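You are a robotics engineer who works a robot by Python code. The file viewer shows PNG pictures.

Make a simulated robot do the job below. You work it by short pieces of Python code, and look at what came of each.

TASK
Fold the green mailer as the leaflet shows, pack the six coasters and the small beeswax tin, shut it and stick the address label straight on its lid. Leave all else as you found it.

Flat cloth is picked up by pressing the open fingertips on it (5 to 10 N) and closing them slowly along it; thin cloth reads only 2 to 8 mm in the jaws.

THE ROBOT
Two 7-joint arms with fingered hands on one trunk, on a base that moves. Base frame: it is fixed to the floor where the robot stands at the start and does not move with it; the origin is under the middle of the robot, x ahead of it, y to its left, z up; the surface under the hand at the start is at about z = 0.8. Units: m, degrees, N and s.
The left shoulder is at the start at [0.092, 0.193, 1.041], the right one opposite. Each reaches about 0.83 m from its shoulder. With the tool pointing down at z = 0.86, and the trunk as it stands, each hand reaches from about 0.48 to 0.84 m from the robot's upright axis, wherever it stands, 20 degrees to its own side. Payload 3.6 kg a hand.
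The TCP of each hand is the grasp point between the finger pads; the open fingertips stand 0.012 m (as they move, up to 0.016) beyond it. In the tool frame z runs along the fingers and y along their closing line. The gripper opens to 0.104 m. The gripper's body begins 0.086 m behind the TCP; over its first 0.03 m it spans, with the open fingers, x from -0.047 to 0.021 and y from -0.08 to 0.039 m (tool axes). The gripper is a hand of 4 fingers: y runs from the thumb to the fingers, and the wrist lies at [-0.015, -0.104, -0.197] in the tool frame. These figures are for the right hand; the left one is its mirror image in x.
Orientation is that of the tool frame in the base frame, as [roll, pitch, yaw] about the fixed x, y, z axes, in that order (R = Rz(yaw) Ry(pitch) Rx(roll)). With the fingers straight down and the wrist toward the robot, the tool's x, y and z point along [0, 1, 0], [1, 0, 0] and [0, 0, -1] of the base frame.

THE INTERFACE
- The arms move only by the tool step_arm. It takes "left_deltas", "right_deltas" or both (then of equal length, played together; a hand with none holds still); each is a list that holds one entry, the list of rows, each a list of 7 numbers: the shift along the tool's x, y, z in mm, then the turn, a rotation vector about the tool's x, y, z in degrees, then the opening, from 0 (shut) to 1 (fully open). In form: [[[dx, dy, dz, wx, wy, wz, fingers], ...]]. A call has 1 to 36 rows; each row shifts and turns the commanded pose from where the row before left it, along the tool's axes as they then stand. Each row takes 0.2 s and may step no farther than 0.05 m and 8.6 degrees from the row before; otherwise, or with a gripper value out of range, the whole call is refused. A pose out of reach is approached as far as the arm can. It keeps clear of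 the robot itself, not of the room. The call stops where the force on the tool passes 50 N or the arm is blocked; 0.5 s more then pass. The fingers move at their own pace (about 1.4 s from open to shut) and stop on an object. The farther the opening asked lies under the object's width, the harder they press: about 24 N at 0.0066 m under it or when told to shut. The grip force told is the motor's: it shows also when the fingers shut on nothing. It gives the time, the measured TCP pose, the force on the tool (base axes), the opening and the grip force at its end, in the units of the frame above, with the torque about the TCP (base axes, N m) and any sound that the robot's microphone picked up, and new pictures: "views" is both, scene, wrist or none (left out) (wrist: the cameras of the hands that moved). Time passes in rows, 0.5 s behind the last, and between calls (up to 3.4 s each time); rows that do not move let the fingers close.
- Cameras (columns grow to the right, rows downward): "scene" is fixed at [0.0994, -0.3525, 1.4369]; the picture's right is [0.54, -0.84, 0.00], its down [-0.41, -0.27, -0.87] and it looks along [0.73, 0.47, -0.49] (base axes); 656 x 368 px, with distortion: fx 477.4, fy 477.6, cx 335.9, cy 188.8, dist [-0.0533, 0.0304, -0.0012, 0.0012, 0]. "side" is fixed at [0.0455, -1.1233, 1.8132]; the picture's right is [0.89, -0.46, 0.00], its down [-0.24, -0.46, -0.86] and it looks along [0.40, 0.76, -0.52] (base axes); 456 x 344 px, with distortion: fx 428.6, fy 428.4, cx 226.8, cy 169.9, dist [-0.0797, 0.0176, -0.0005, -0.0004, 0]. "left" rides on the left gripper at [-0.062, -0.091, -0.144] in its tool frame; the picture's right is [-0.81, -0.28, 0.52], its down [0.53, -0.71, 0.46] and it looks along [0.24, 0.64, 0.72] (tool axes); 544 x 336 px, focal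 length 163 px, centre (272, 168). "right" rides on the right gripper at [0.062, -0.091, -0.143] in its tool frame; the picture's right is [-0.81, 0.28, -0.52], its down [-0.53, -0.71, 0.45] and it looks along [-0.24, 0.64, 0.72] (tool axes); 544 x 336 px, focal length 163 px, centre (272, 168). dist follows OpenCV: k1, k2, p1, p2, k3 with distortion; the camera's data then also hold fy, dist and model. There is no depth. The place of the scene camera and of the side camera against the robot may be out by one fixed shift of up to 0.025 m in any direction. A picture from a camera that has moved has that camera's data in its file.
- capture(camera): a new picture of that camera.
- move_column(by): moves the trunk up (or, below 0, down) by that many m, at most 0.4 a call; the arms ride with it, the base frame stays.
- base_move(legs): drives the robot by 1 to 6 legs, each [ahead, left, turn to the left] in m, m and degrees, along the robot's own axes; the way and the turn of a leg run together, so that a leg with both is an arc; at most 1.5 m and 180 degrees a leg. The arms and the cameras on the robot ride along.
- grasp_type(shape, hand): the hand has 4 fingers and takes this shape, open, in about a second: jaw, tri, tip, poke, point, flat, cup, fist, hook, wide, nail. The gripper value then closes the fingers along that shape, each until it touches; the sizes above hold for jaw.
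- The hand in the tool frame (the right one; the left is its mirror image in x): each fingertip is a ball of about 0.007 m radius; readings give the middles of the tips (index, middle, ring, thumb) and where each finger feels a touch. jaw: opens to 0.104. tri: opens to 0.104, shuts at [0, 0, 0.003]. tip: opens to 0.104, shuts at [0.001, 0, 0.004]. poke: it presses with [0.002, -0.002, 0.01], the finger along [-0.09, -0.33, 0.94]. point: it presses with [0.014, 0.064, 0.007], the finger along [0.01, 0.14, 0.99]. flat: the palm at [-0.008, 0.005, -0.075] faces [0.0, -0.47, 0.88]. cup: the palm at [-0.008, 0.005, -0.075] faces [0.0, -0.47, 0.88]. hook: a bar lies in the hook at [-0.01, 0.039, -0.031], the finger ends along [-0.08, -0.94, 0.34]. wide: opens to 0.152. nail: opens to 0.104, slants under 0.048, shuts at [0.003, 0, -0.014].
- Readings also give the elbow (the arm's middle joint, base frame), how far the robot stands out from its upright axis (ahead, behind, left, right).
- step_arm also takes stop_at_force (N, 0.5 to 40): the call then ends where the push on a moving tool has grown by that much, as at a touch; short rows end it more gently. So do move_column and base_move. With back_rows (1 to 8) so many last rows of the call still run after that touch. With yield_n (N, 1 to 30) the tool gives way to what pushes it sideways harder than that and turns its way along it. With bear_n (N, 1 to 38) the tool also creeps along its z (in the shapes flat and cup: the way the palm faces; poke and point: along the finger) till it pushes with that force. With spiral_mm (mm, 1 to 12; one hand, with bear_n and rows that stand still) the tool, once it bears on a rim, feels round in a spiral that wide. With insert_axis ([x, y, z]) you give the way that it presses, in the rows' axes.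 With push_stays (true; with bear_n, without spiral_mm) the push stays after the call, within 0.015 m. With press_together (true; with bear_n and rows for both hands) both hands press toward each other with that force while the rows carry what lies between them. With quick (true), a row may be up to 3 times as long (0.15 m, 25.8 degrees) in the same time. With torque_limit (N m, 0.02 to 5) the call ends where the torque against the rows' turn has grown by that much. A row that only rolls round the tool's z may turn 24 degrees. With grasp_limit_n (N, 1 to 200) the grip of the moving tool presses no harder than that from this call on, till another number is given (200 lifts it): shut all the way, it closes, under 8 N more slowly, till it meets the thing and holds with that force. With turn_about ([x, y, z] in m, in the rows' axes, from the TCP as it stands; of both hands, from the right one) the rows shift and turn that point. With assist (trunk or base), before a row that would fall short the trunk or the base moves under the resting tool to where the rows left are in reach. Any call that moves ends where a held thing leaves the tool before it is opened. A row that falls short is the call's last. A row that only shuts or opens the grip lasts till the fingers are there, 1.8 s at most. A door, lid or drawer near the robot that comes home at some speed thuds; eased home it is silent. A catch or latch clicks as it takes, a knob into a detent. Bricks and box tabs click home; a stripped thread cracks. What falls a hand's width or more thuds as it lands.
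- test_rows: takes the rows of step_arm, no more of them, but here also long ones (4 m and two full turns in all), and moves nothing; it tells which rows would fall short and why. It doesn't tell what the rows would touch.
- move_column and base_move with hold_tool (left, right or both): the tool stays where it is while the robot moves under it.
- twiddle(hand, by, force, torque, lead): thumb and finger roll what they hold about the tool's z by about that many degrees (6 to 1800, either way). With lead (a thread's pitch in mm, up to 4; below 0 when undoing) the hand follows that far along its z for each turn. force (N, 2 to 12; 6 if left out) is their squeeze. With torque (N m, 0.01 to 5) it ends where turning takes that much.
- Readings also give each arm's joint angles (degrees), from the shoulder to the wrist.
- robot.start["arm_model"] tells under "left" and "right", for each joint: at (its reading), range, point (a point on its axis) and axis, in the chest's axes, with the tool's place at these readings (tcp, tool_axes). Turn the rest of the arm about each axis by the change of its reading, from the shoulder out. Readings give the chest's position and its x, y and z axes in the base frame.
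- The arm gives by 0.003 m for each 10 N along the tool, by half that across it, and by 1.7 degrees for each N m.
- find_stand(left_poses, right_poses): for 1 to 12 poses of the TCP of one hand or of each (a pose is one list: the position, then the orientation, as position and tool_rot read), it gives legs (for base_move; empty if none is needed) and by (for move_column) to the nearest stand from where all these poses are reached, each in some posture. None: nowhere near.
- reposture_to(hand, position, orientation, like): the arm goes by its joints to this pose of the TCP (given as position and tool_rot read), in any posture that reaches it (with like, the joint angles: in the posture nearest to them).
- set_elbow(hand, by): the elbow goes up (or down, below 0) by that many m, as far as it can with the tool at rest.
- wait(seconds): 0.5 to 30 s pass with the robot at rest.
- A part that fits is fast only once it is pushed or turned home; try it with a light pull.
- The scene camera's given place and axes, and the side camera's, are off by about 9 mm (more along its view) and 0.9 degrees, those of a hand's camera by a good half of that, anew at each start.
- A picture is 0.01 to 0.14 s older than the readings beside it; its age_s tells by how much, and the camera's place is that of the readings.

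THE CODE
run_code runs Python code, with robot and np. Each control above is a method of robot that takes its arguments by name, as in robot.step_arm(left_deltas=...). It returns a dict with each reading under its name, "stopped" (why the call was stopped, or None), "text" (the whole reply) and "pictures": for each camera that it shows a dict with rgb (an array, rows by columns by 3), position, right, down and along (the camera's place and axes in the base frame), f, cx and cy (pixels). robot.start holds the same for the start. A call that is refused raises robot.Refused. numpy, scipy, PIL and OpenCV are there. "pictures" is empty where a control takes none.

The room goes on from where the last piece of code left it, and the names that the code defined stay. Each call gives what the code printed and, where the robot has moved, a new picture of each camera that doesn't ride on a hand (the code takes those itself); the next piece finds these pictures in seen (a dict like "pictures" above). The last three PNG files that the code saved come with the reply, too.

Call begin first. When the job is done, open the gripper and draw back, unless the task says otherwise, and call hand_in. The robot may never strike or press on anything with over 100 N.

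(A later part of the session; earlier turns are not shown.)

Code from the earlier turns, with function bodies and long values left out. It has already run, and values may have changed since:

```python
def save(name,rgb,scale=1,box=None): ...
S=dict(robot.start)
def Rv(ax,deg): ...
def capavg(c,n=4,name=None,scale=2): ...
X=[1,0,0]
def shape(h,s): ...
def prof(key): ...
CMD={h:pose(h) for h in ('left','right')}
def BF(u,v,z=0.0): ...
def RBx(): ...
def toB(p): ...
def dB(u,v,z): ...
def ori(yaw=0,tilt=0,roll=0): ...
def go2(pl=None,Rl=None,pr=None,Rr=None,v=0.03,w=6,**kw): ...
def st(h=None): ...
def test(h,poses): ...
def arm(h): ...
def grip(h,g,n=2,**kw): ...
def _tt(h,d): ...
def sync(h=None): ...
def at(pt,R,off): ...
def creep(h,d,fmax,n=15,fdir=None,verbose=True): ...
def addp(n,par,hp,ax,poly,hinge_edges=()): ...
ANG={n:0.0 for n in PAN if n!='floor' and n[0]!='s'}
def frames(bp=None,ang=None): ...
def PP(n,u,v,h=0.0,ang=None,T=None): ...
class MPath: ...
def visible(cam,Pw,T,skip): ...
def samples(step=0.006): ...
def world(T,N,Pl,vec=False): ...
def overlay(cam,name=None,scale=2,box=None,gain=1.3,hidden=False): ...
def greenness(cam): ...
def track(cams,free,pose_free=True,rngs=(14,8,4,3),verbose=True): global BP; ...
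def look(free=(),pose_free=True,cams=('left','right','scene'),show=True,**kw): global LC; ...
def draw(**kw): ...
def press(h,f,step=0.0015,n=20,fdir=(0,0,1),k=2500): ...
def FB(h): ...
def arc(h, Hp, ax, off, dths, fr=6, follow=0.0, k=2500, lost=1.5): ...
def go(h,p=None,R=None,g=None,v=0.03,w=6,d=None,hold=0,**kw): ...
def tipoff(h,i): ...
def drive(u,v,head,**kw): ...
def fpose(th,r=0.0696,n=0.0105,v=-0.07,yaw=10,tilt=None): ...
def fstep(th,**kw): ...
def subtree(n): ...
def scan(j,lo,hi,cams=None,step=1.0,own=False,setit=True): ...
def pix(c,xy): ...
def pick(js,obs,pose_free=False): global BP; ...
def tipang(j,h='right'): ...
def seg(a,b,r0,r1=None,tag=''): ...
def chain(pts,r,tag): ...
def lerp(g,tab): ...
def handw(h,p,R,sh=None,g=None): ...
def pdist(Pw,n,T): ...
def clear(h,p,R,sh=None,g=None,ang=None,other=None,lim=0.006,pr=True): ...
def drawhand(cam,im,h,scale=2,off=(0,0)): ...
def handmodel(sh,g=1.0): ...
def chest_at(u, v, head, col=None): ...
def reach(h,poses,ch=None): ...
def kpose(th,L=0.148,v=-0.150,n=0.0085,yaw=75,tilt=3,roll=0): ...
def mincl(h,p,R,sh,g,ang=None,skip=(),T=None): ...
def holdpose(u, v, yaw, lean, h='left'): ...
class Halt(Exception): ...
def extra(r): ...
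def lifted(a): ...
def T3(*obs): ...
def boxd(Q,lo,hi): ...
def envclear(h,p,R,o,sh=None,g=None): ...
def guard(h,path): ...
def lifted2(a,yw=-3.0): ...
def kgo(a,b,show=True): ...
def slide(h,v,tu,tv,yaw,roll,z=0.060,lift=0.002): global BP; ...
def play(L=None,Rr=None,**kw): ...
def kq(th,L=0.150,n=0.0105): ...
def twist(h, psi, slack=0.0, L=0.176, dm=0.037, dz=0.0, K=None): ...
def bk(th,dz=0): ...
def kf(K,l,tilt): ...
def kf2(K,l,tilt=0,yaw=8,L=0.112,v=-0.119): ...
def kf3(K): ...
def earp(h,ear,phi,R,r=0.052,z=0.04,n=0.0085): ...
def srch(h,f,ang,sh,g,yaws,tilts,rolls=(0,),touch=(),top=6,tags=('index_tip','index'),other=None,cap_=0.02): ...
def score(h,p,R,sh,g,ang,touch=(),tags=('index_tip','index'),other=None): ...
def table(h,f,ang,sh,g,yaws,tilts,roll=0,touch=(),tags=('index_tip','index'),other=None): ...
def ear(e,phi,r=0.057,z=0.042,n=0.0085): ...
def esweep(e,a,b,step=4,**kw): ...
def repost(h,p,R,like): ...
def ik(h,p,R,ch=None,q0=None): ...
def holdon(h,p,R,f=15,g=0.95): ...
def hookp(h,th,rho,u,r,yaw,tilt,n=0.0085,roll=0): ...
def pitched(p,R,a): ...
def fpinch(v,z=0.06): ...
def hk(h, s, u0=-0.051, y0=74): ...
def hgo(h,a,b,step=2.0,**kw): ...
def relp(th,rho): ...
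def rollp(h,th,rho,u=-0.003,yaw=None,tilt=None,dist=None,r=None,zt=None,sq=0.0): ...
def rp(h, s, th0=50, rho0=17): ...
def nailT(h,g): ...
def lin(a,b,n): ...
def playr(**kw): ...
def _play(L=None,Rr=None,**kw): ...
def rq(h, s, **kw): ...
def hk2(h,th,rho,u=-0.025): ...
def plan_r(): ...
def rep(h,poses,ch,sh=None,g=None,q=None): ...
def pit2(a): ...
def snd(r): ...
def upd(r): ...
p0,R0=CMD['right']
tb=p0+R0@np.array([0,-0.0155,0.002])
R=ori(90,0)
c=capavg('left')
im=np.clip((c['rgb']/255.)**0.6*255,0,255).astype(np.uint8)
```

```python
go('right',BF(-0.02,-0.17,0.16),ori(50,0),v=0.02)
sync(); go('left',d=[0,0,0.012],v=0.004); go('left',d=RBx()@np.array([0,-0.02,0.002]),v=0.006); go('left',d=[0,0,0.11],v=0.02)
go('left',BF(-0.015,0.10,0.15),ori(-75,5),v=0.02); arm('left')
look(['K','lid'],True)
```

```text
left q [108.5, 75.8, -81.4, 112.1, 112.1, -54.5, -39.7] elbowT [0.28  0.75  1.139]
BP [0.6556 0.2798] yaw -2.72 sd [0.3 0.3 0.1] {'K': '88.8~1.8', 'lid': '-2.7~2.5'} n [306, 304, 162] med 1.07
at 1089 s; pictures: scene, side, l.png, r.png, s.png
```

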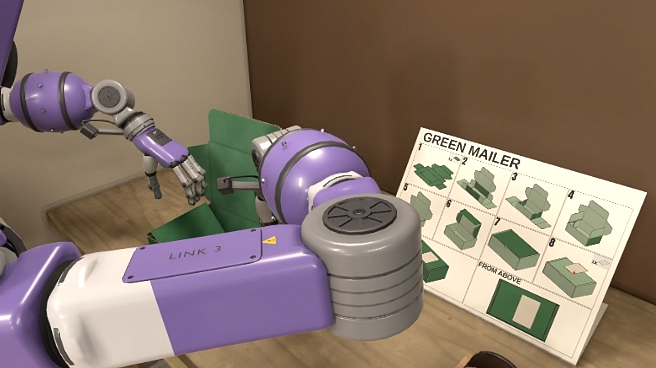

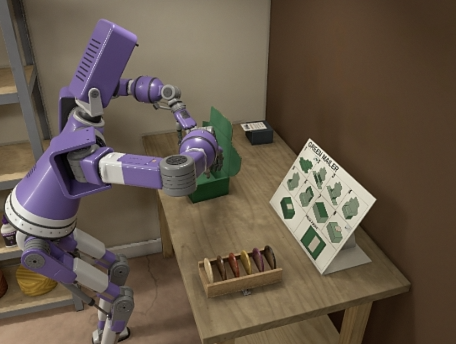

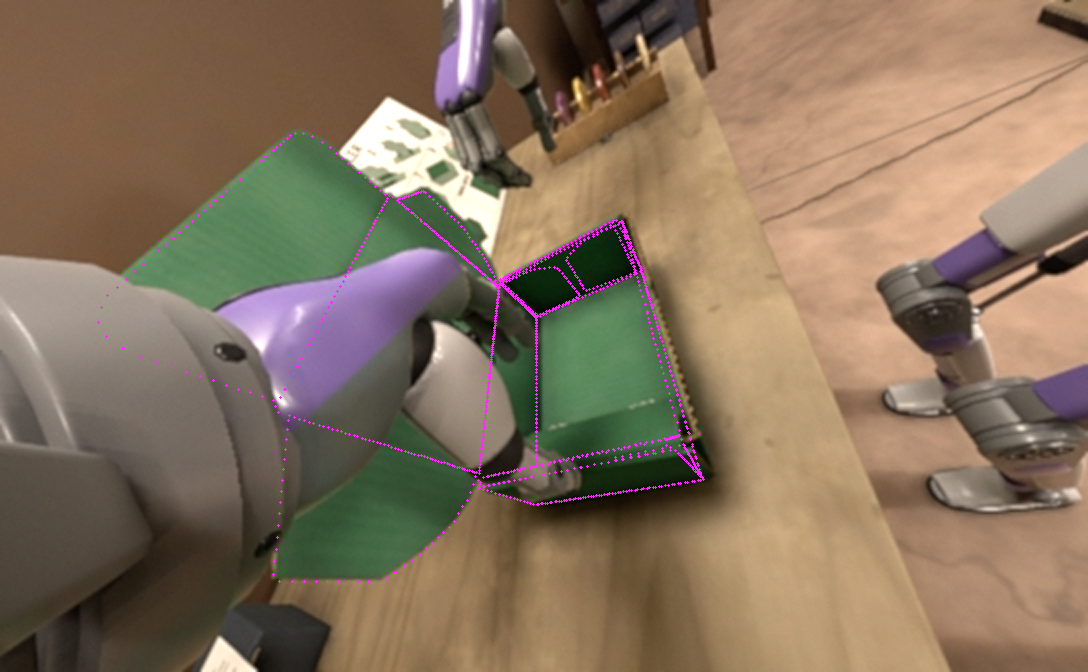

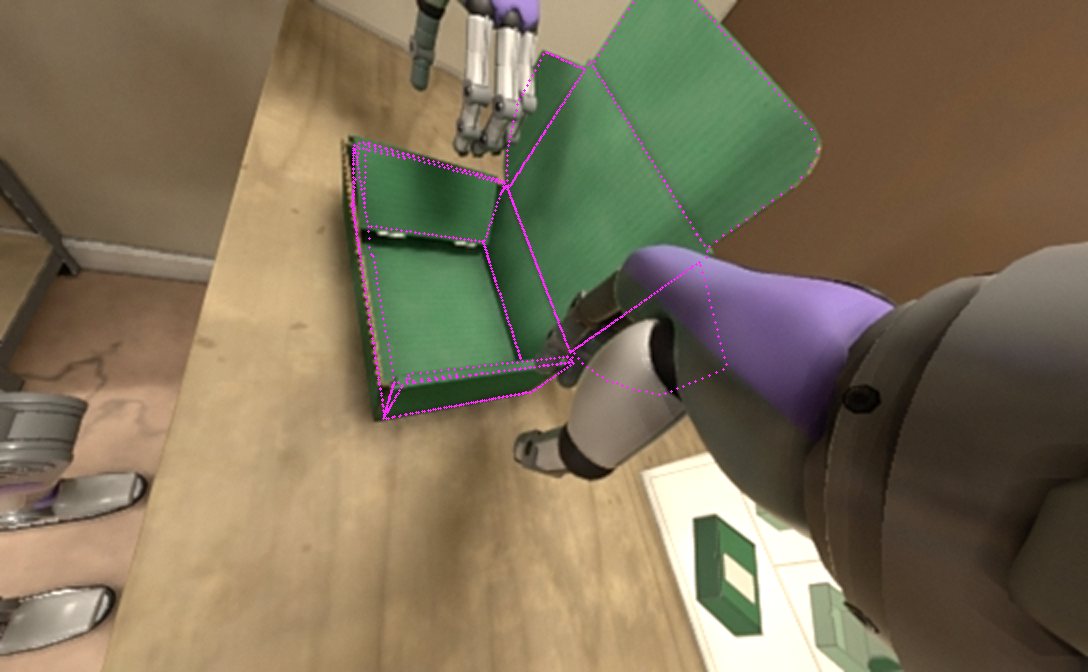

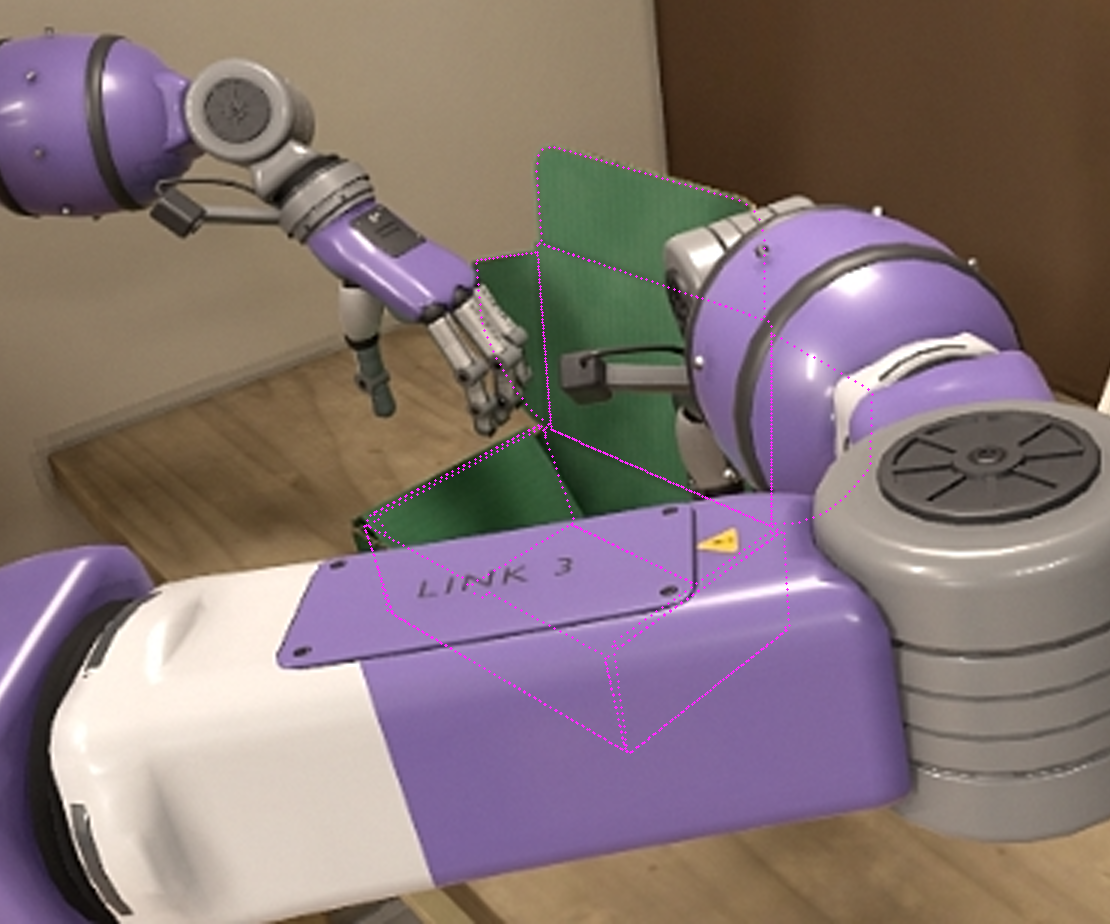

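```python
BP=np.array([0.6481,0.279,np.radians(-2.74)]); ANG.update(K=85,lid=0,ol=85,il=148,F=85,eFl=85,eKl=85)
track(list(LC.values()),['K','lid','ol'],True,rngs=(5,4,3))
pick(['il'],[('left',(641,405),'il',-0.04,0.289),('left',(557,426),'il',0.04,0.289),('right',(391,236),'il',-0.04,0.289),('right',(465,244),'il',0.04,0.289)]); draw()
pF,RF=BF(-0.004,-0.045,0.0135),ori(14,0); clear('right',pF+[0,0,0.008],RF,'jaw',0.7,lim=0.007); print(rep('right',[(pF+[0,0,0.11],RF),(pF,RF)],None))
print(rep('left',[rq('left',s)[0][:2] for s in (125,150,180)],None))
```

```text
BP [0.6556 0.2787] yaw -2.59 sd [0.3 0.3 0.1] {'K': '89.0~1.4', 'lid': '-2.8~2.0', 'ol': '85.5~0.3'} n [322, 305, 160] med 0.64
{'il': 140.8} res [-4.9  2.8 -2.5  2.5  4.7 -0.6  2.9  0. ]
    middle/floor:7

     [108  17 -85 108  46 -81  69] e0 elb(0.48,0.00,1.10) rack 0.17
     [ 97  17 -92 102  33 -72  71] e0 elb(0.46,0.01,1.04) rack 0.12

     [100  69 -89  95 134 -52 -80] e0 elb(0.31,0.73,1.11) wall 0.13
     [100  68 -89  96 124 -53 -73] e0 elb(0.32,0.73,1.11) wall 0.13
     [101  67 -88  98 114 -56 -65] e0 elb(0.32,0.73,1.11) wall 0.13
at 1089 s; pictures: l.png, r.png, s.png
```

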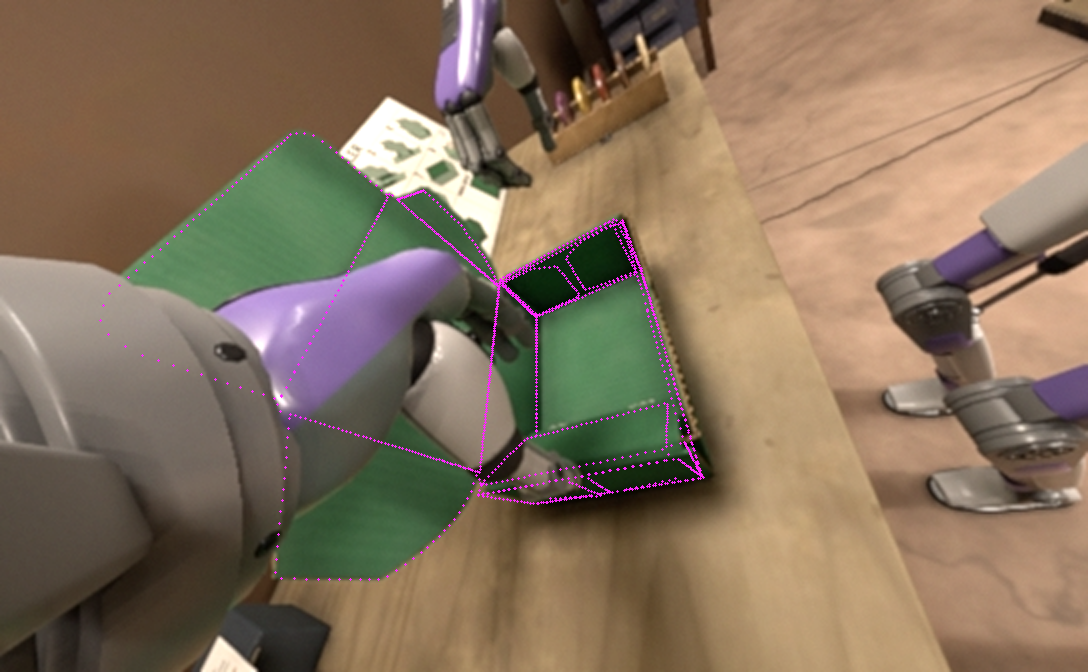

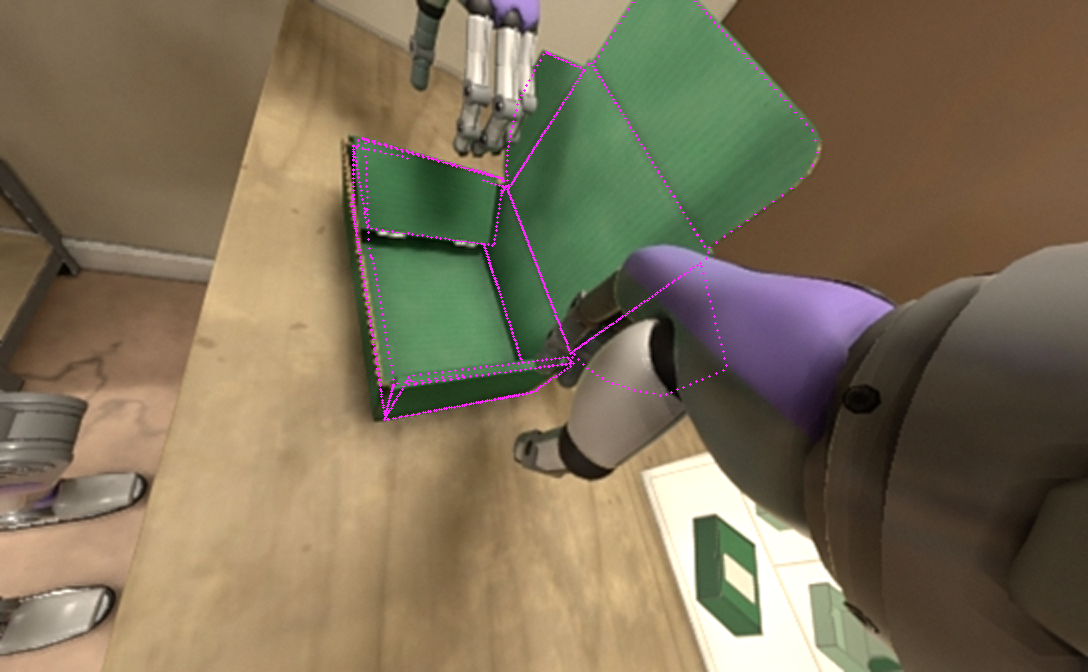

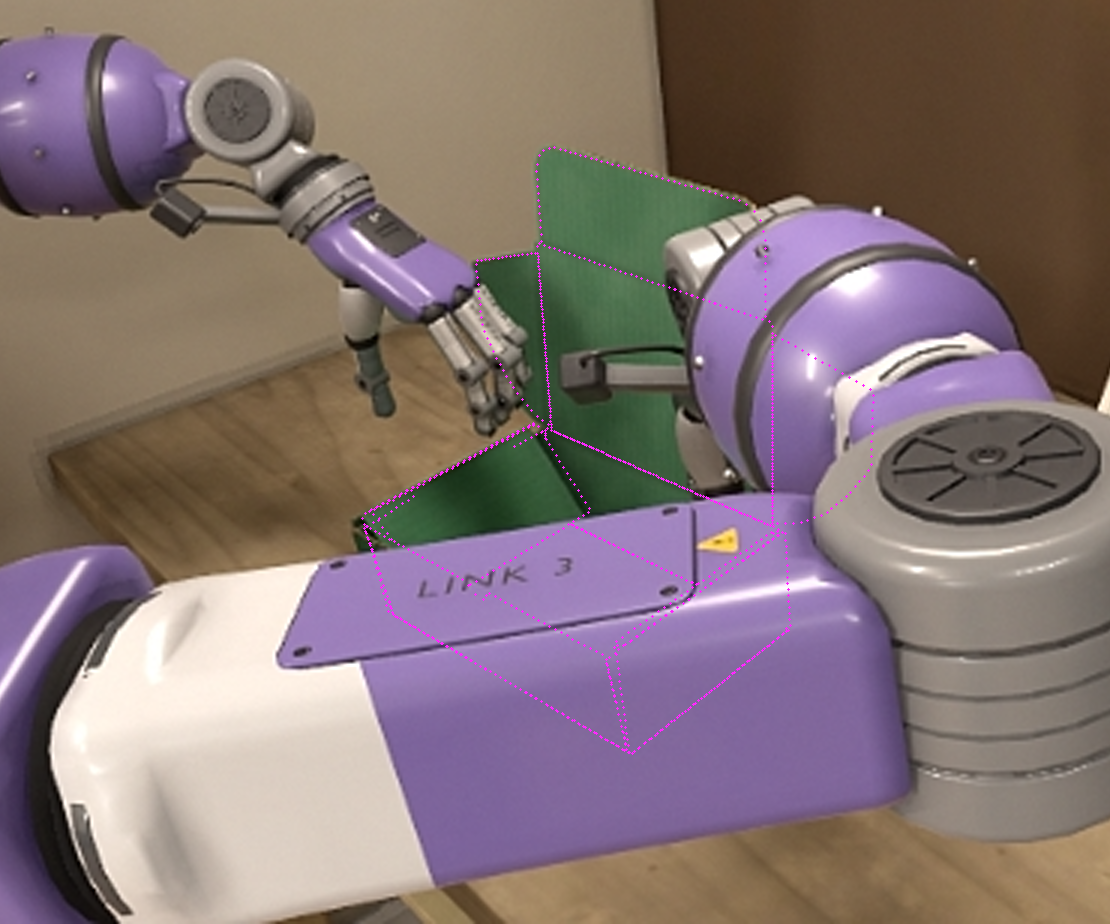

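```python
BP=np.array([0.6481,0.279,np.radians(-2.74)]); ANG.update(K=85,lid=0)
pick(['il','ol'],[('left',(641,405),'il',-0.04,0.289),('left',(557,426),'il',0.04,0.289),('right',(391,236),'il',-0.04,0.289),('right',(465,244),'il',0.04,0.289),('right',(375,420),'or',-0.0777,-0.1215),('right',(347,139),'ol',-0.0777,0.2035),('scene',(353,520),'ol',-0.0777,0.2035)],True); print(BP[:2],np.degrees(BP[2]))
track(list(LC.values()),['K','lid'],False); draw()
```

```text
{'il': 137.5, 'ol': 89.1} res [-0.5 -0.4  1.3  0.2  0.6  0.3 -0.2  0.6  0.1  0.   0.4 -1.6  0.2  0.3]
[0.6479 0.2807] -1.9128212552636727
BP [0.6479 0.2807] yaw -1.91 sd [31.6 31.6 31.6] {'K': '83.1~0.7', 'lid': '2.4~1.0'} n [253, 274, 169] med 0.83
at 1089 s; pictures: l.png, r.png, s.png
```

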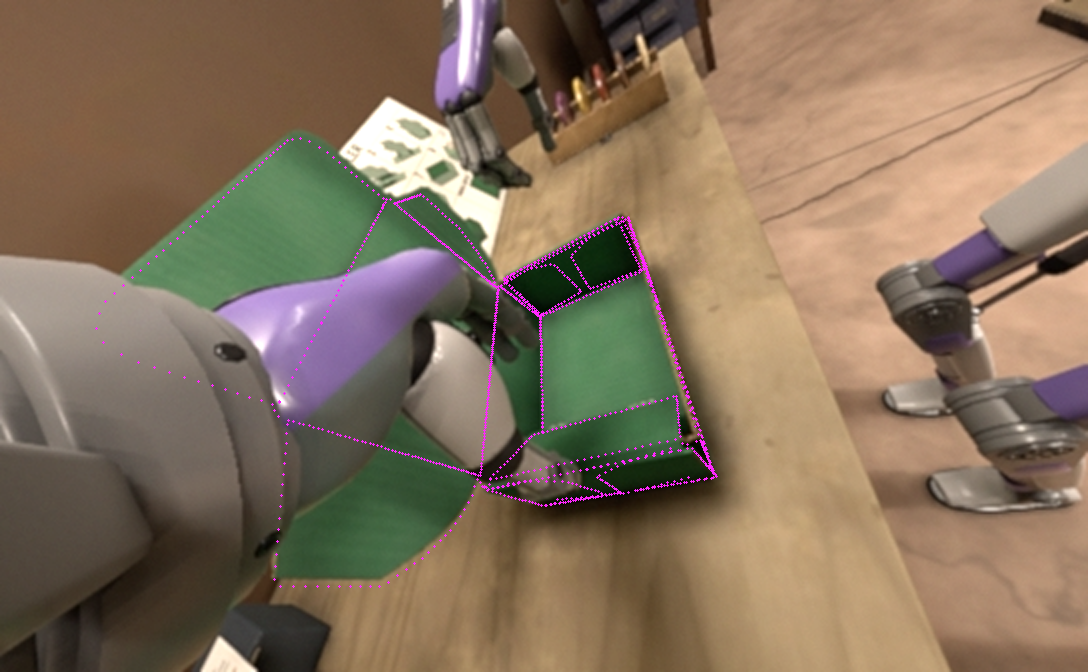

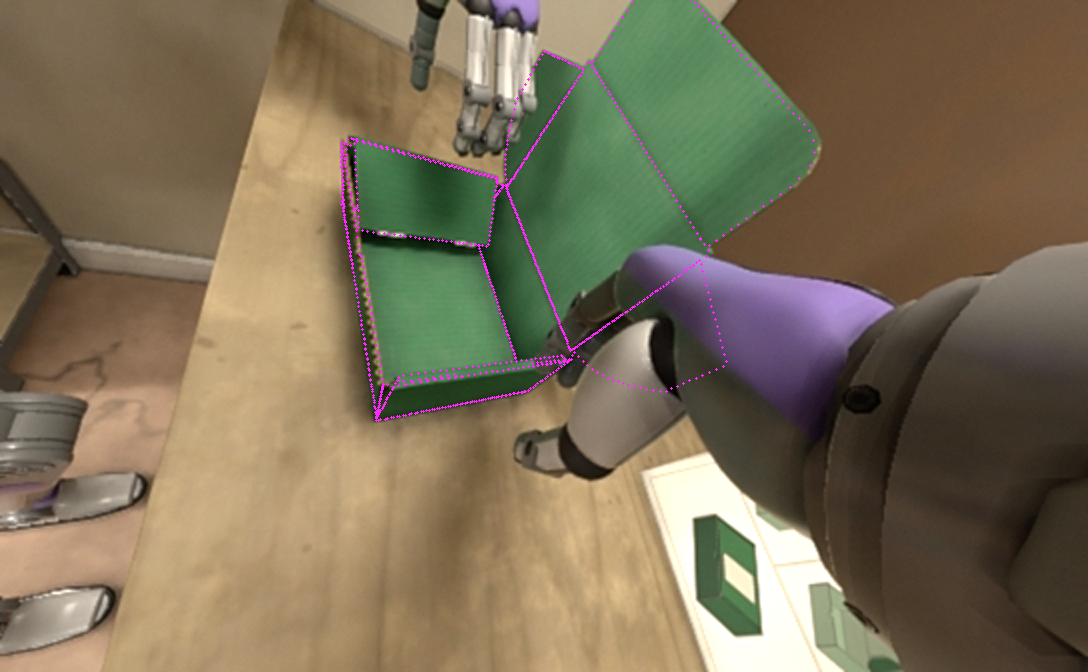

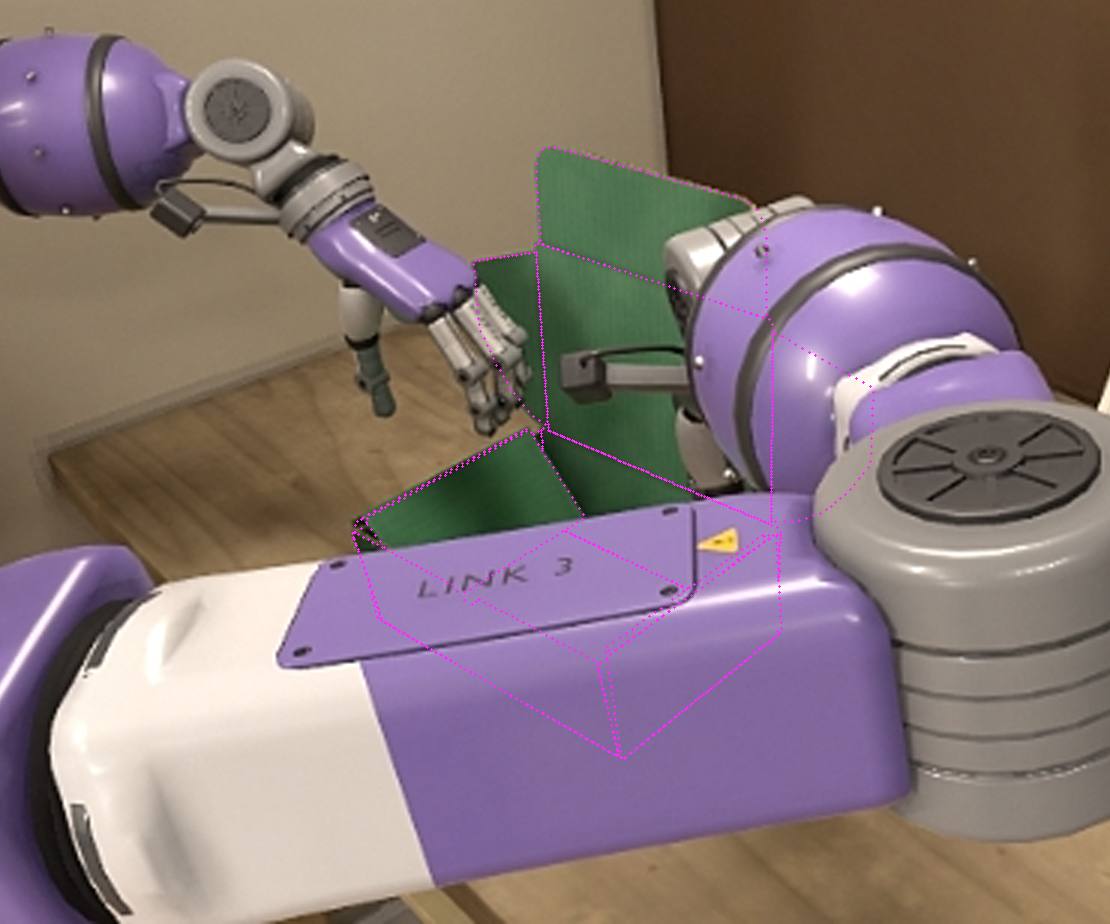

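```python
BP=np.array([0.649,0.280,np.radians(-2.5)]); ANG.update(K=84.5,lid=0.5,ol=87,il=140)
pF,RF=BF(-0.004,-0.045,0.0135),ori(14,0)
go('right',BF(-0.03,-0.10,0.14),RF,g=0.7,v=0.02); go('right',pF+[0,0,0.11],RF,v=0.02); go('right',pF+[0,0,0.012],RF,v=0.015); go('right',pF+[0,0,0.002],RF,v=0.003,hold=2); press('right',15)
(p,R,g),_,_=rq('left',124); p=p+RBx()@np.array([0,0.004,0]); g+=0.08
go('left',p+[0,0,0.085],R,g=g,v=0.015); go('left',p,R,v=0.012,hold=1); st('left')
pa=[rq('left',s)[0] for s in lin(124,160,14)]; playr(L=pa+[pa[-1]]*3); st()
for a,b in [(160,170),(170,180)]:
    pa=[rq('left',s)[0] for s in lin(a,b,6)]; playr(L=pa+[pa[-1]]*3); print(b); st('left')
grip('left',0,3); st()
c=capavg('right'); im=np.clip((c['rgb']/255.)**0.6*255,0,255).astype(np.uint8); save('r.png',im,4,(0,0,254,170))
```

```text
R B [-0.003  -0.0451  0.0148] err mm [ 1.  -0.1  6.7] deg 0.6 F_B [-1.6 -2.  13.3] w 0.0696 gf 0.0 touch [None, [-0.0087, 0.0425, 0.0114], None, [0.0045, -0.0501, 0.0105]]
  L B [-0.015   0.0992  0.0547] err mm [-1.  -0.2 -0.6] deg 0.4 F_B [-0.1 -0.1 -0.3] w 0.0647 gf 0.0 touch None
  L B [-0.0133  0.1074  0.0375] err mm [ 0.7 -0.8 -0.7] deg 0.2 F_B [-0.2  1.2  1.1] w 0.0256 gf 0.9 touch [None, None, [0.0273, 0.0102, 0.0018], [-0.0005, -0.0115, 0.0032]]
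  R B [-0.004  -0.0451  0.0131] err mm [-0.  -0.1  5. ] deg 0.4 F_B [ 0.1 -0.9 14. ] w 0.0696 gf 0.6 touch [[0.0082, 0.0451, 0.0114], [-0.0079, 0.0422, 0.0113], None, [0.0026, -0.0462, 0.0112]]
170
  L B [-0.0134  0.112   0.0355] err mm [ 0.6 -0.6 -0.6] deg 0.2 F_B [-0.2  0.9  0.3] w 0.0165 gf 1.3 touch [None, None, [0.0272, 0.0056, 0.0012], [-0.0001, -0.0067, 0.0025]]
180
  L B [-0.0126  0.1165  0.0346] err mm [ 1.4 -0.7 -0.3] deg 0.2 F_B [ 1.1 -2.1  0.1] w 0.0105 gf 7.0 touch [[-0.006, 0.008, 0.0037], [0.0107, 0.0069, 0.003], [0.0274, 0.0061, 0.0001], [0.0, -0.003, 0.0016]]
  L B [-0.013   0.1165  0.0343] err mm [ 1.  -0.6 -0.6] deg 0.3 F_B [ 0.5 -2.6  0.5] w 0.0089 gf 24.3 touch [[-0.0057, 0.0069, 0.004], [0.0114, 0.0075, 0.0039], [0.0277, 0.0068, -0.0005], [-0.0001, -0.0032, 0.0009]]
  R B [-0.004  -0.0451  0.0131] err mm [-0.  -0.1  5. ] deg 0.4 F_B [ 0.3 -0.3 13.8] w 0.0696 gf 1.1 touch [[0.01, 0.0452, 0.0107], [-0.0084, 0.0423, 0.0113], None, [0.0032, -0.0463, 0.0106]]
at 1112 s; pictures: scene, side, r.png
```

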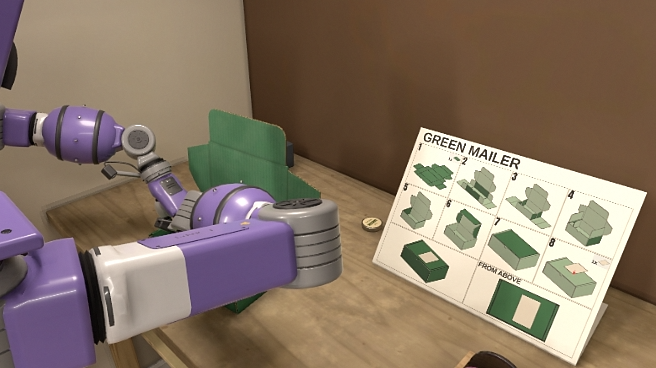

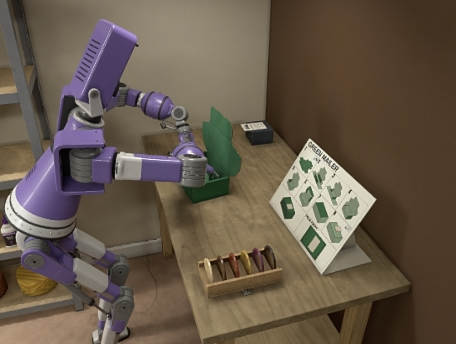

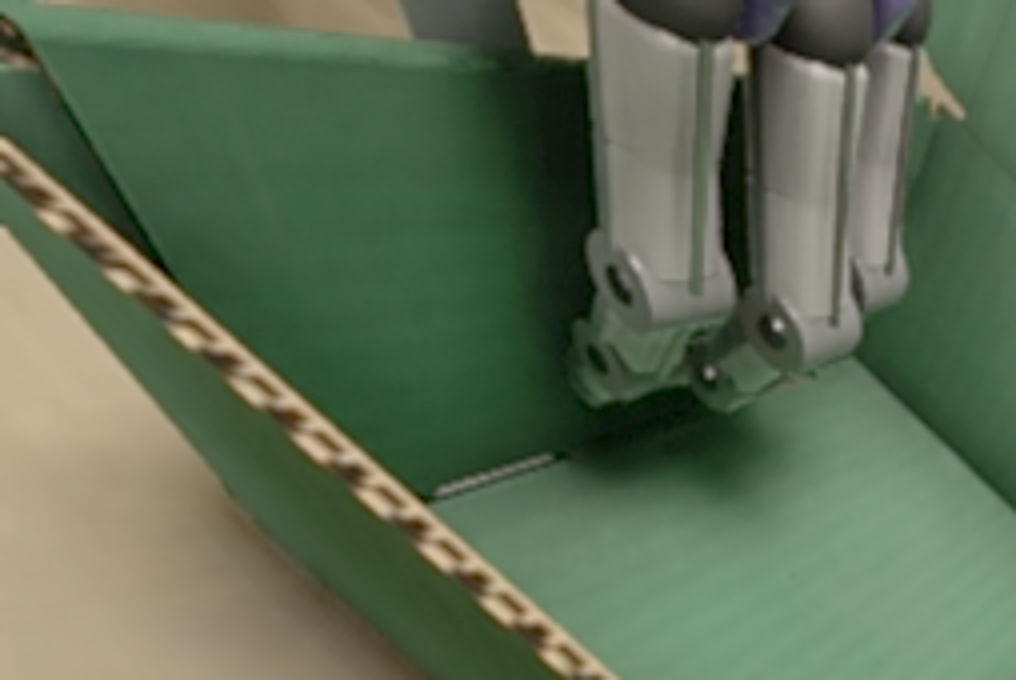

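```python
go('left',d=RBx()@np.array([0,-0.001,0]),v=0.002,hold=2)
for i in range(7):
    go('left',d=[0,0,-0.002],v=0.002,hold=3); st('left')
    if FB('left')[2]>21: break
c=capavg('right'); im=np.clip((c['rgb']/255.)**0.6*255,0,255).astype(np.uint8); save('r.png',im,4,(0,0,254,170))
```

```text
L B [-0.0136  0.1163  0.0332] err mm [0.4 0.2 0.3] deg 0.4 F_B [-1.7 -0.4  5. ] w 0.0088 gf 23.7 touch [[-0.0047, 0.0064, 0.0041], [0.0107, 0.0058, 0.0015], [0.0276, 0.0062, -0.0007], [-0.0005, -0.0026, 0.0015]]
  L B [-0.0136  0.1163  0.033 ] err mm [0.4 0.2 2.1] deg 0.4 F_B [-1.9 -0.1  7.6] w 0.0088 gf 24.2 touch [[-0.005, 0.0061, 0.0036], [0.0113, 0.0056, 0.0023], [0.0275, 0.0067, -0.0009], [0.0, -0.0033, 0.0019]]
  L B [-0.0135  0.1161  0.0327] err mm [ 0.5 -0.   3.8] deg 0.4 F_B [-2.2  1.  11.9] w 0.0091 gf 23.0 touch [[-0.005, 0.0059, 0.0039], [0.0107, 0.006, 0.002], [0.0276, 0.0058, -0.0011], [-0.0006, -0.0035, 0.0019]]
  L B [-0.0134  0.1155  0.0319] err mm [ 0.6 -0.6  5. ] deg 0.5 F_B [-3.2  1.6 15.6] w 0.0091 gf 23.8 touch [[-0.0049, 0.0062, 0.0034], [0.0114, 0.0063, 0.0024], [0.0278, 0.0056, -0.001], [0.0002, -0.0032, 0.0019]]
  L B [-0.0129  0.1154  0.0314] err mm [ 1.1 -0.7  6.5] deg 0.6 F_B [-3.3  2.5 19.3] w 0.0095 gf 24.2 touch [[-0.0063, 0.0065, 0.003], [0.0104, 0.006, 0.0032], [0.0271, 0.0064, 0.0001], [-0.0016, -0.0032, 0.0005]]
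  L B [-0.0131  0.1148  0.0326] err mm [ 0.9 -1.3  9.7] deg 0.6 F_B [-4.   2.8 21.6] w 0.0096 gf 23.7 touch [[-0.006, 0.0058, 0.0028], [0.01, 0.0059, 0.0032], [0.0278, 0.0059, 0.0001], [-0.0009, -0.0023, 0.0007]]
at 1118 s; pictures: scene, side, r.png
```

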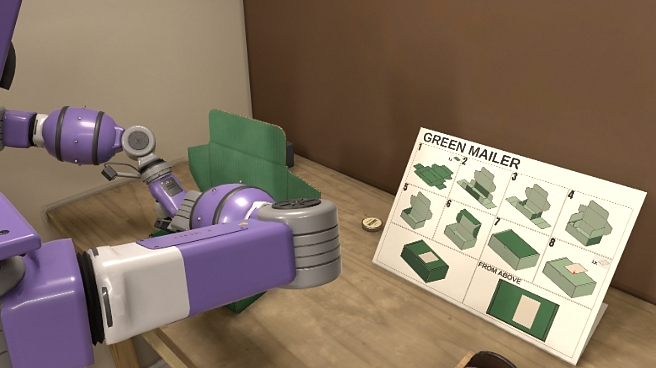

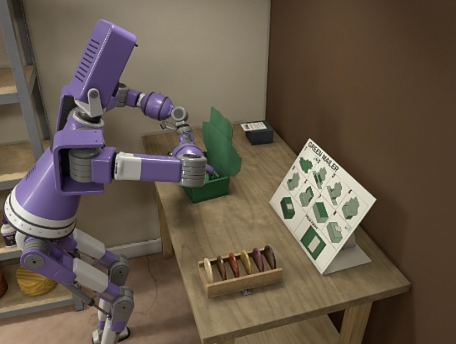

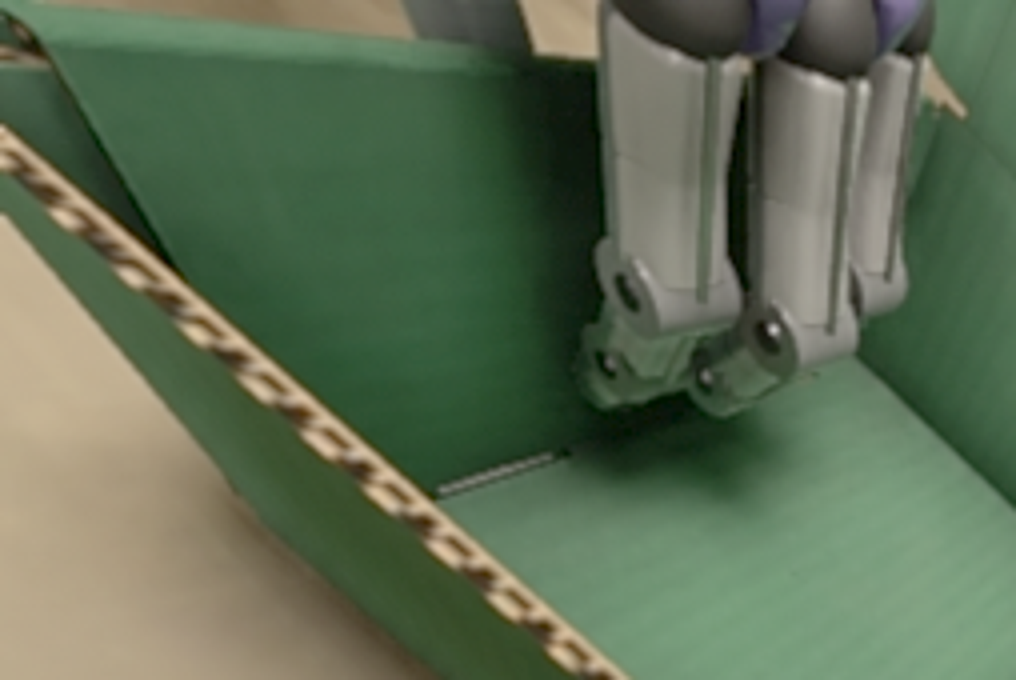

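```python
def zr(name='r.png'):
    c=capavg('right'); im=np.clip((c['rgb']/255.)**0.6*255,0,255).astype(np.uint8); save(name,im,4,(0,0,254,170))
go('left',d=[0,0,0.005],v=0.003,hold=2)
for g in [0.10,0.13,0.2]:
    grip('left',g,3); st('left')
go('left',d=[0,0,0.007],v=0.004); grip('left',0.35,2)
go('left',d=[0,0,0.068],v=0.012); zr('r0.png')
Rw=ori(-90,0); tp=np.array(S['left_fingertips']); print(tp)
pw=at(BF(0.0,0.1150,0.0853+0.007+0.004),Rw,tp[1])
go('left',pw,Rw,v=0.008,hold=2); st('left')
for i in range(12):
    go('left',d=[0,0,-0.002],v=0.002,hold=3); st('left')
    if FB('left')[2]>26: break
zr()
```

```text
L B [-0.0127  0.1157  0.0325] err mm [ 1.3 -0.5  4.6] deg 0.6 F_B [-0.2 -0.8  1.5] w 0.0109 gf 6.2 touch [[-0.0058, 0.0061, 0.0038], None, [0.0272, 0.0066, 0.0013], [-0.0006, -0.0031, 0.0022]]
  L B [-0.0125  0.1162  0.0321] err mm [1.5 0.  4.2] deg 0.6 F_B [-0.2 -1.   0.3] w 0.0122 gf 0.2 touch [[-0.0063, 0.0066, 0.0041], None, [0.0281, 0.0065, 0.001], None]
  L B [-0.0132  0.1156  0.0333] err mm [ 0.8 -0.5  5.4] deg 0.6 F_B [ 0.2 -0.5 -0.1] w 0.02 gf 0.0 touch None
[[-0.0061  0.0255  0.0045]
 [ 0.0106  0.0251  0.0034]
 [ 0.0273  0.0253  0.0004]
 [ 0.0003 -0.0259  0.003 ]]
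  L B [-0.0103  0.1406  0.0986] err mm [ 0.3  0.5 -1.1] deg 0.2 F_B [0.2 0.2 0. ] w 0.0347 gf 0.0 touch None
  L B [-0.01    0.1399  0.097 ] err mm [ 0.6 -0.2 -0.7] deg 0.2 F_B [-0.2  0.2  0.5] w 0.0347 gf 0.0 touch [[-0.0103, 0.0257, 0.0124], None, None, None]
  L B [-0.0097  0.1395  0.097 ] err mm [ 0.9 -0.6  1.3] deg 0.4 F_B [-0.6  0.1  3.3] w 0.0352 gf 0.0 touch [[-0.01, 0.0256, 0.0118], None, None, None]
  L B [-0.0107  0.1399  0.0967] err mm [-0.1 -0.2  3. ] deg 0.5 F_B [0.4 1.5 6.7] w 0.036 gf 0.0 touch [[-0.0099, 0.0248, 0.0119], [0.0071, 0.0237, 0.0122], None, None]
  L B [-0.0105  0.14    0.0966] err mm [ 0.1 -0.1  4.9] deg 0.7 F_B [-0.9  1.4 11.2] w 0.036 gf 0.0 touch [[-0.0101, 0.0244, 0.0123], [0.0076, 0.023, 0.0118], None, None]
  L B [-0.0104  0.1396  0.0969] err mm [ 0.2 -0.5  7.2] deg 1.1 F_B [-1.2  2.4 16.6] w 0.0348 gf 0.1 touch [[-0.0099, 0.0251, 0.0114], None, None, None]
  L B [-0.0108  0.1395  0.0962] err mm [-0.2 -0.6  8.5] deg 1.1 F_B [-1.4  3.5 18.7] w 0.0364 gf 0.1 touch [[-0.0087, 0.0246, 0.0112], [0.0068, 0.0232, 0.0114], None, None]
  L B [-0.0107  0.1395  0.0962] err mm [-0.1 -0.6 10.5] deg 1.4 F_B [-1.8  4.6 22.7] w 0.0365 gf 0.0 touch [[-0.0094, 0.0255, 0.0114], None, None, None]
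  L B [-0.0106  0.1394  0.0963] err mm [ 0.  -0.7 12.6] deg 1.6 F_B [-1.8  5.9 27.7] w 0.0358 gf 0.0 touch [[-0.0096, 0.0244, 0.0121], None, None, None]
at 1136 s; pictures: scene, side, r0.png, r.png
```

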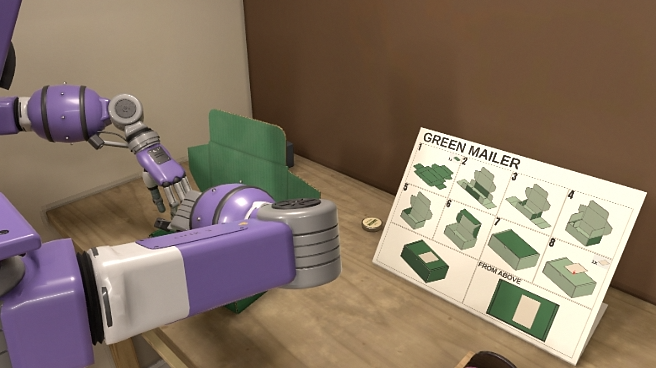

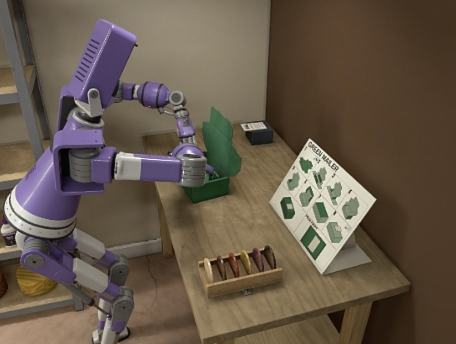

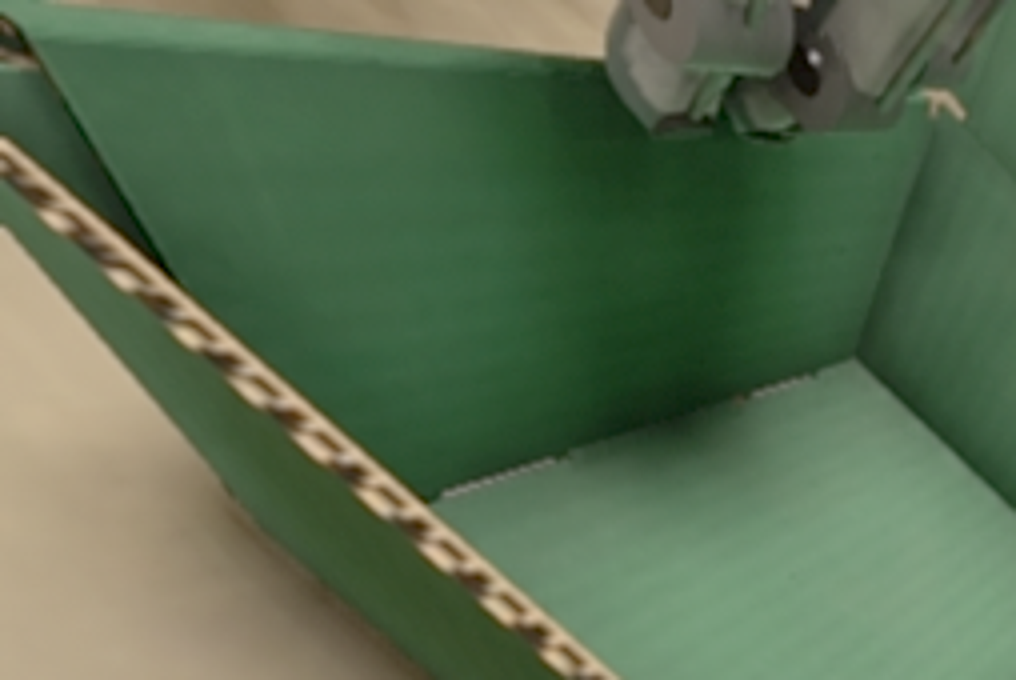

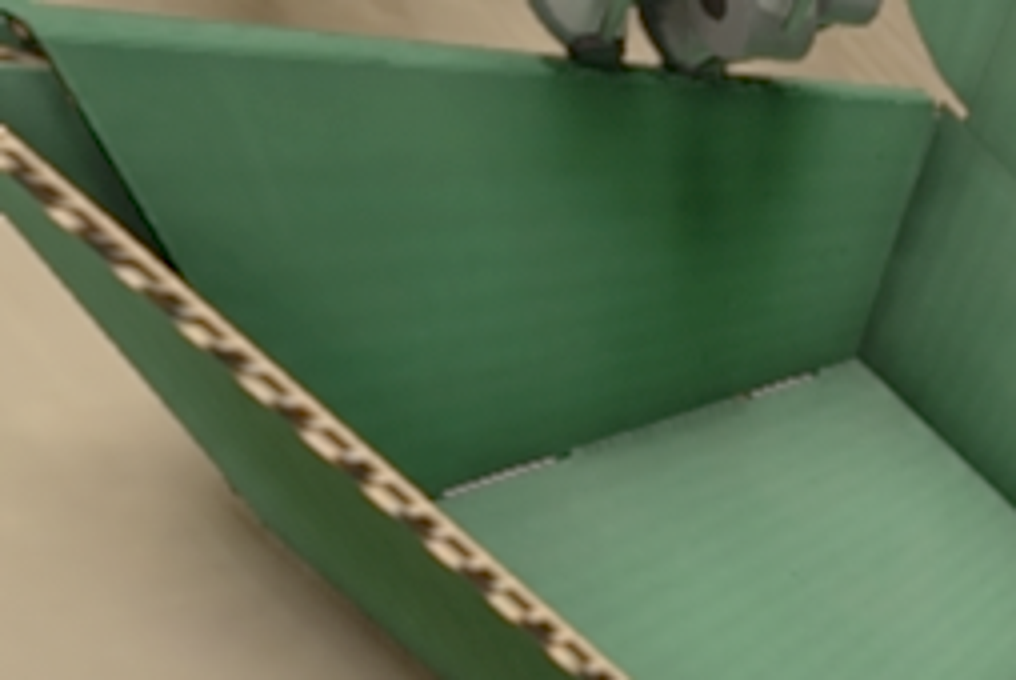

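```python
go('left',d=[0,0,0.02],v=0.004); sync(); go('right',d=[0,0,0.02],v=0.005); go('right',d=[0,0,0.10],v=0.02)
go('right',BF(-0.04,-0.20,0.16),ori(35,0),v=0.025)
# candidate camera places for a close look
def campose(h,c,R): return np.asarray(c)-R@np.array([0.062 if h=='right' else -0.062,-0.091,-0.143])
def viewq(h,p,R,tg):
    c=p+R@np.array([0.062 if h=='right' else -0.062,-0.091,-0.143]); s=1 if h=='right' else -1
    rt=R@[-0.81,0.28*s,-0.52*s]; dn=R@[-0.53*s,-0.71,0.45]; al=R@[-0.24*s,0.64,0.72]; d=tg-c
    return np.array([272+163*(d@rt)/(d@al),168+163*(d@dn)/(d@al)]),d@al,toB(c)
best=[]
tg=BF(-0.04,0.113,0.003)
import itertools
for y,t,ro,u,v,z in itertools.product([-30,0,30,60],[0,15,30,45],[-30,-15,0,15,30],[-0.1,-0.07,-0.04],[0.0,0.03,0.06],[0.12,0.14,0.16]):
    R=ori(y,t,ro); p=campose('right',BF(u,v,z),R); uv,dep,c=viewq('right',p,R,tg)
    if not(15<uv[0]<250 and 15<uv[1]<320) or dep<0.02: continue
    if -0.04+(u+0.04)*0.08/z<-0.074: continue
    best.append((dep,y,t,ro,u,v,z,uv))
best.sort(key=lambda x:x[0]); n=0
for b in best:
    R=ori(*b[1:4]); p=campose('right',BF(*b[4:7]),R); s=score('right',p,R,'jaw',0.2,{'ol':90,'il':180})
    if s[0]<0.012: continue
    q,e,o=ik('right',p,R)
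    if e>1: continue
    print(np.round(b[:7],3),b[7].round(),s,q.round()); n+=1
    if n>7: break
```

```text
[  0.095   0.     15.    -15.     -0.1     0.06    0.16 ] [ 17. 175.] (np.float64(0.020970222845120148), 'middle/lid') [102.   3. -98.  99.  20. -99.  86.]
[  0.106 -30.     15.     15.     -0.1     0.06    0.16 ] [ 87. 278.] (np.float64(0.01674498534216707), 'thumb/floor') [  91.    5.  -96.  102.    9. -102.  119.]
[ 0.112  0.    15.     0.    -0.1    0.03   0.16 ] [ 54. 196.] (np.float64(0.01321456601214862), 'middle/lid') [ 102.   11. -100.  103.   18.  -83.   96.]
[  0.116   0.      0.    -15.     -0.1     0.06    0.16 ] [ 90. 127.] (np.float64(0.022468695887537367), 'index/floor') [ 107.    2. -102.   95.   40.  -93.   86.]
[ 0.119  0.    15.     0.    -0.1    0.06   0.16 ] [100. 216.] (np.float64(0.013214566012148554), 'middle/lid') [ 102.    5. -100.   99.   18.  -84.   96.]
[ 0.131 60.    45.     0.    -0.1    0.     0.16 ] [130. 296.] (np.float64(0.012406404570745239), 'ring/lid') [ 93.  13. -88.  89.  -4. -10.  70.]
at 1142 s; pictures: scene, side
```

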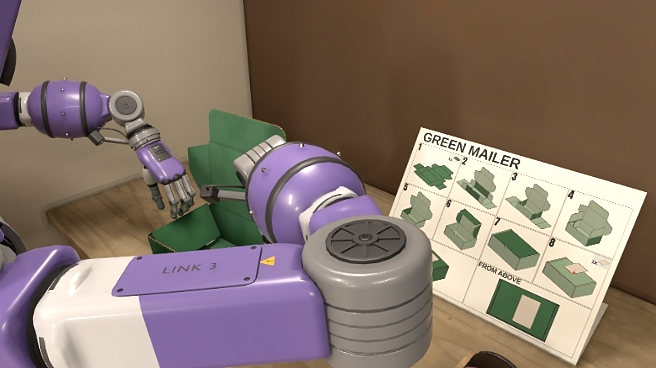

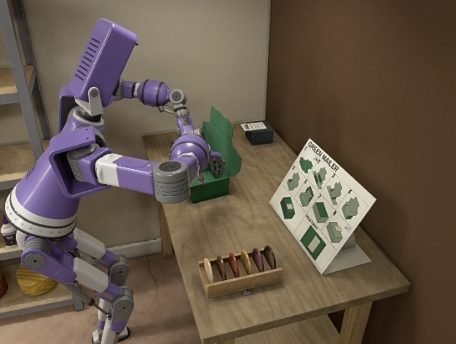

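```python
ANG.update(ol=90,il=180,eFl=90,eKl=90); look(None)
```

```text
at 1142 s; pictures: l.png, r.png, s.png
```

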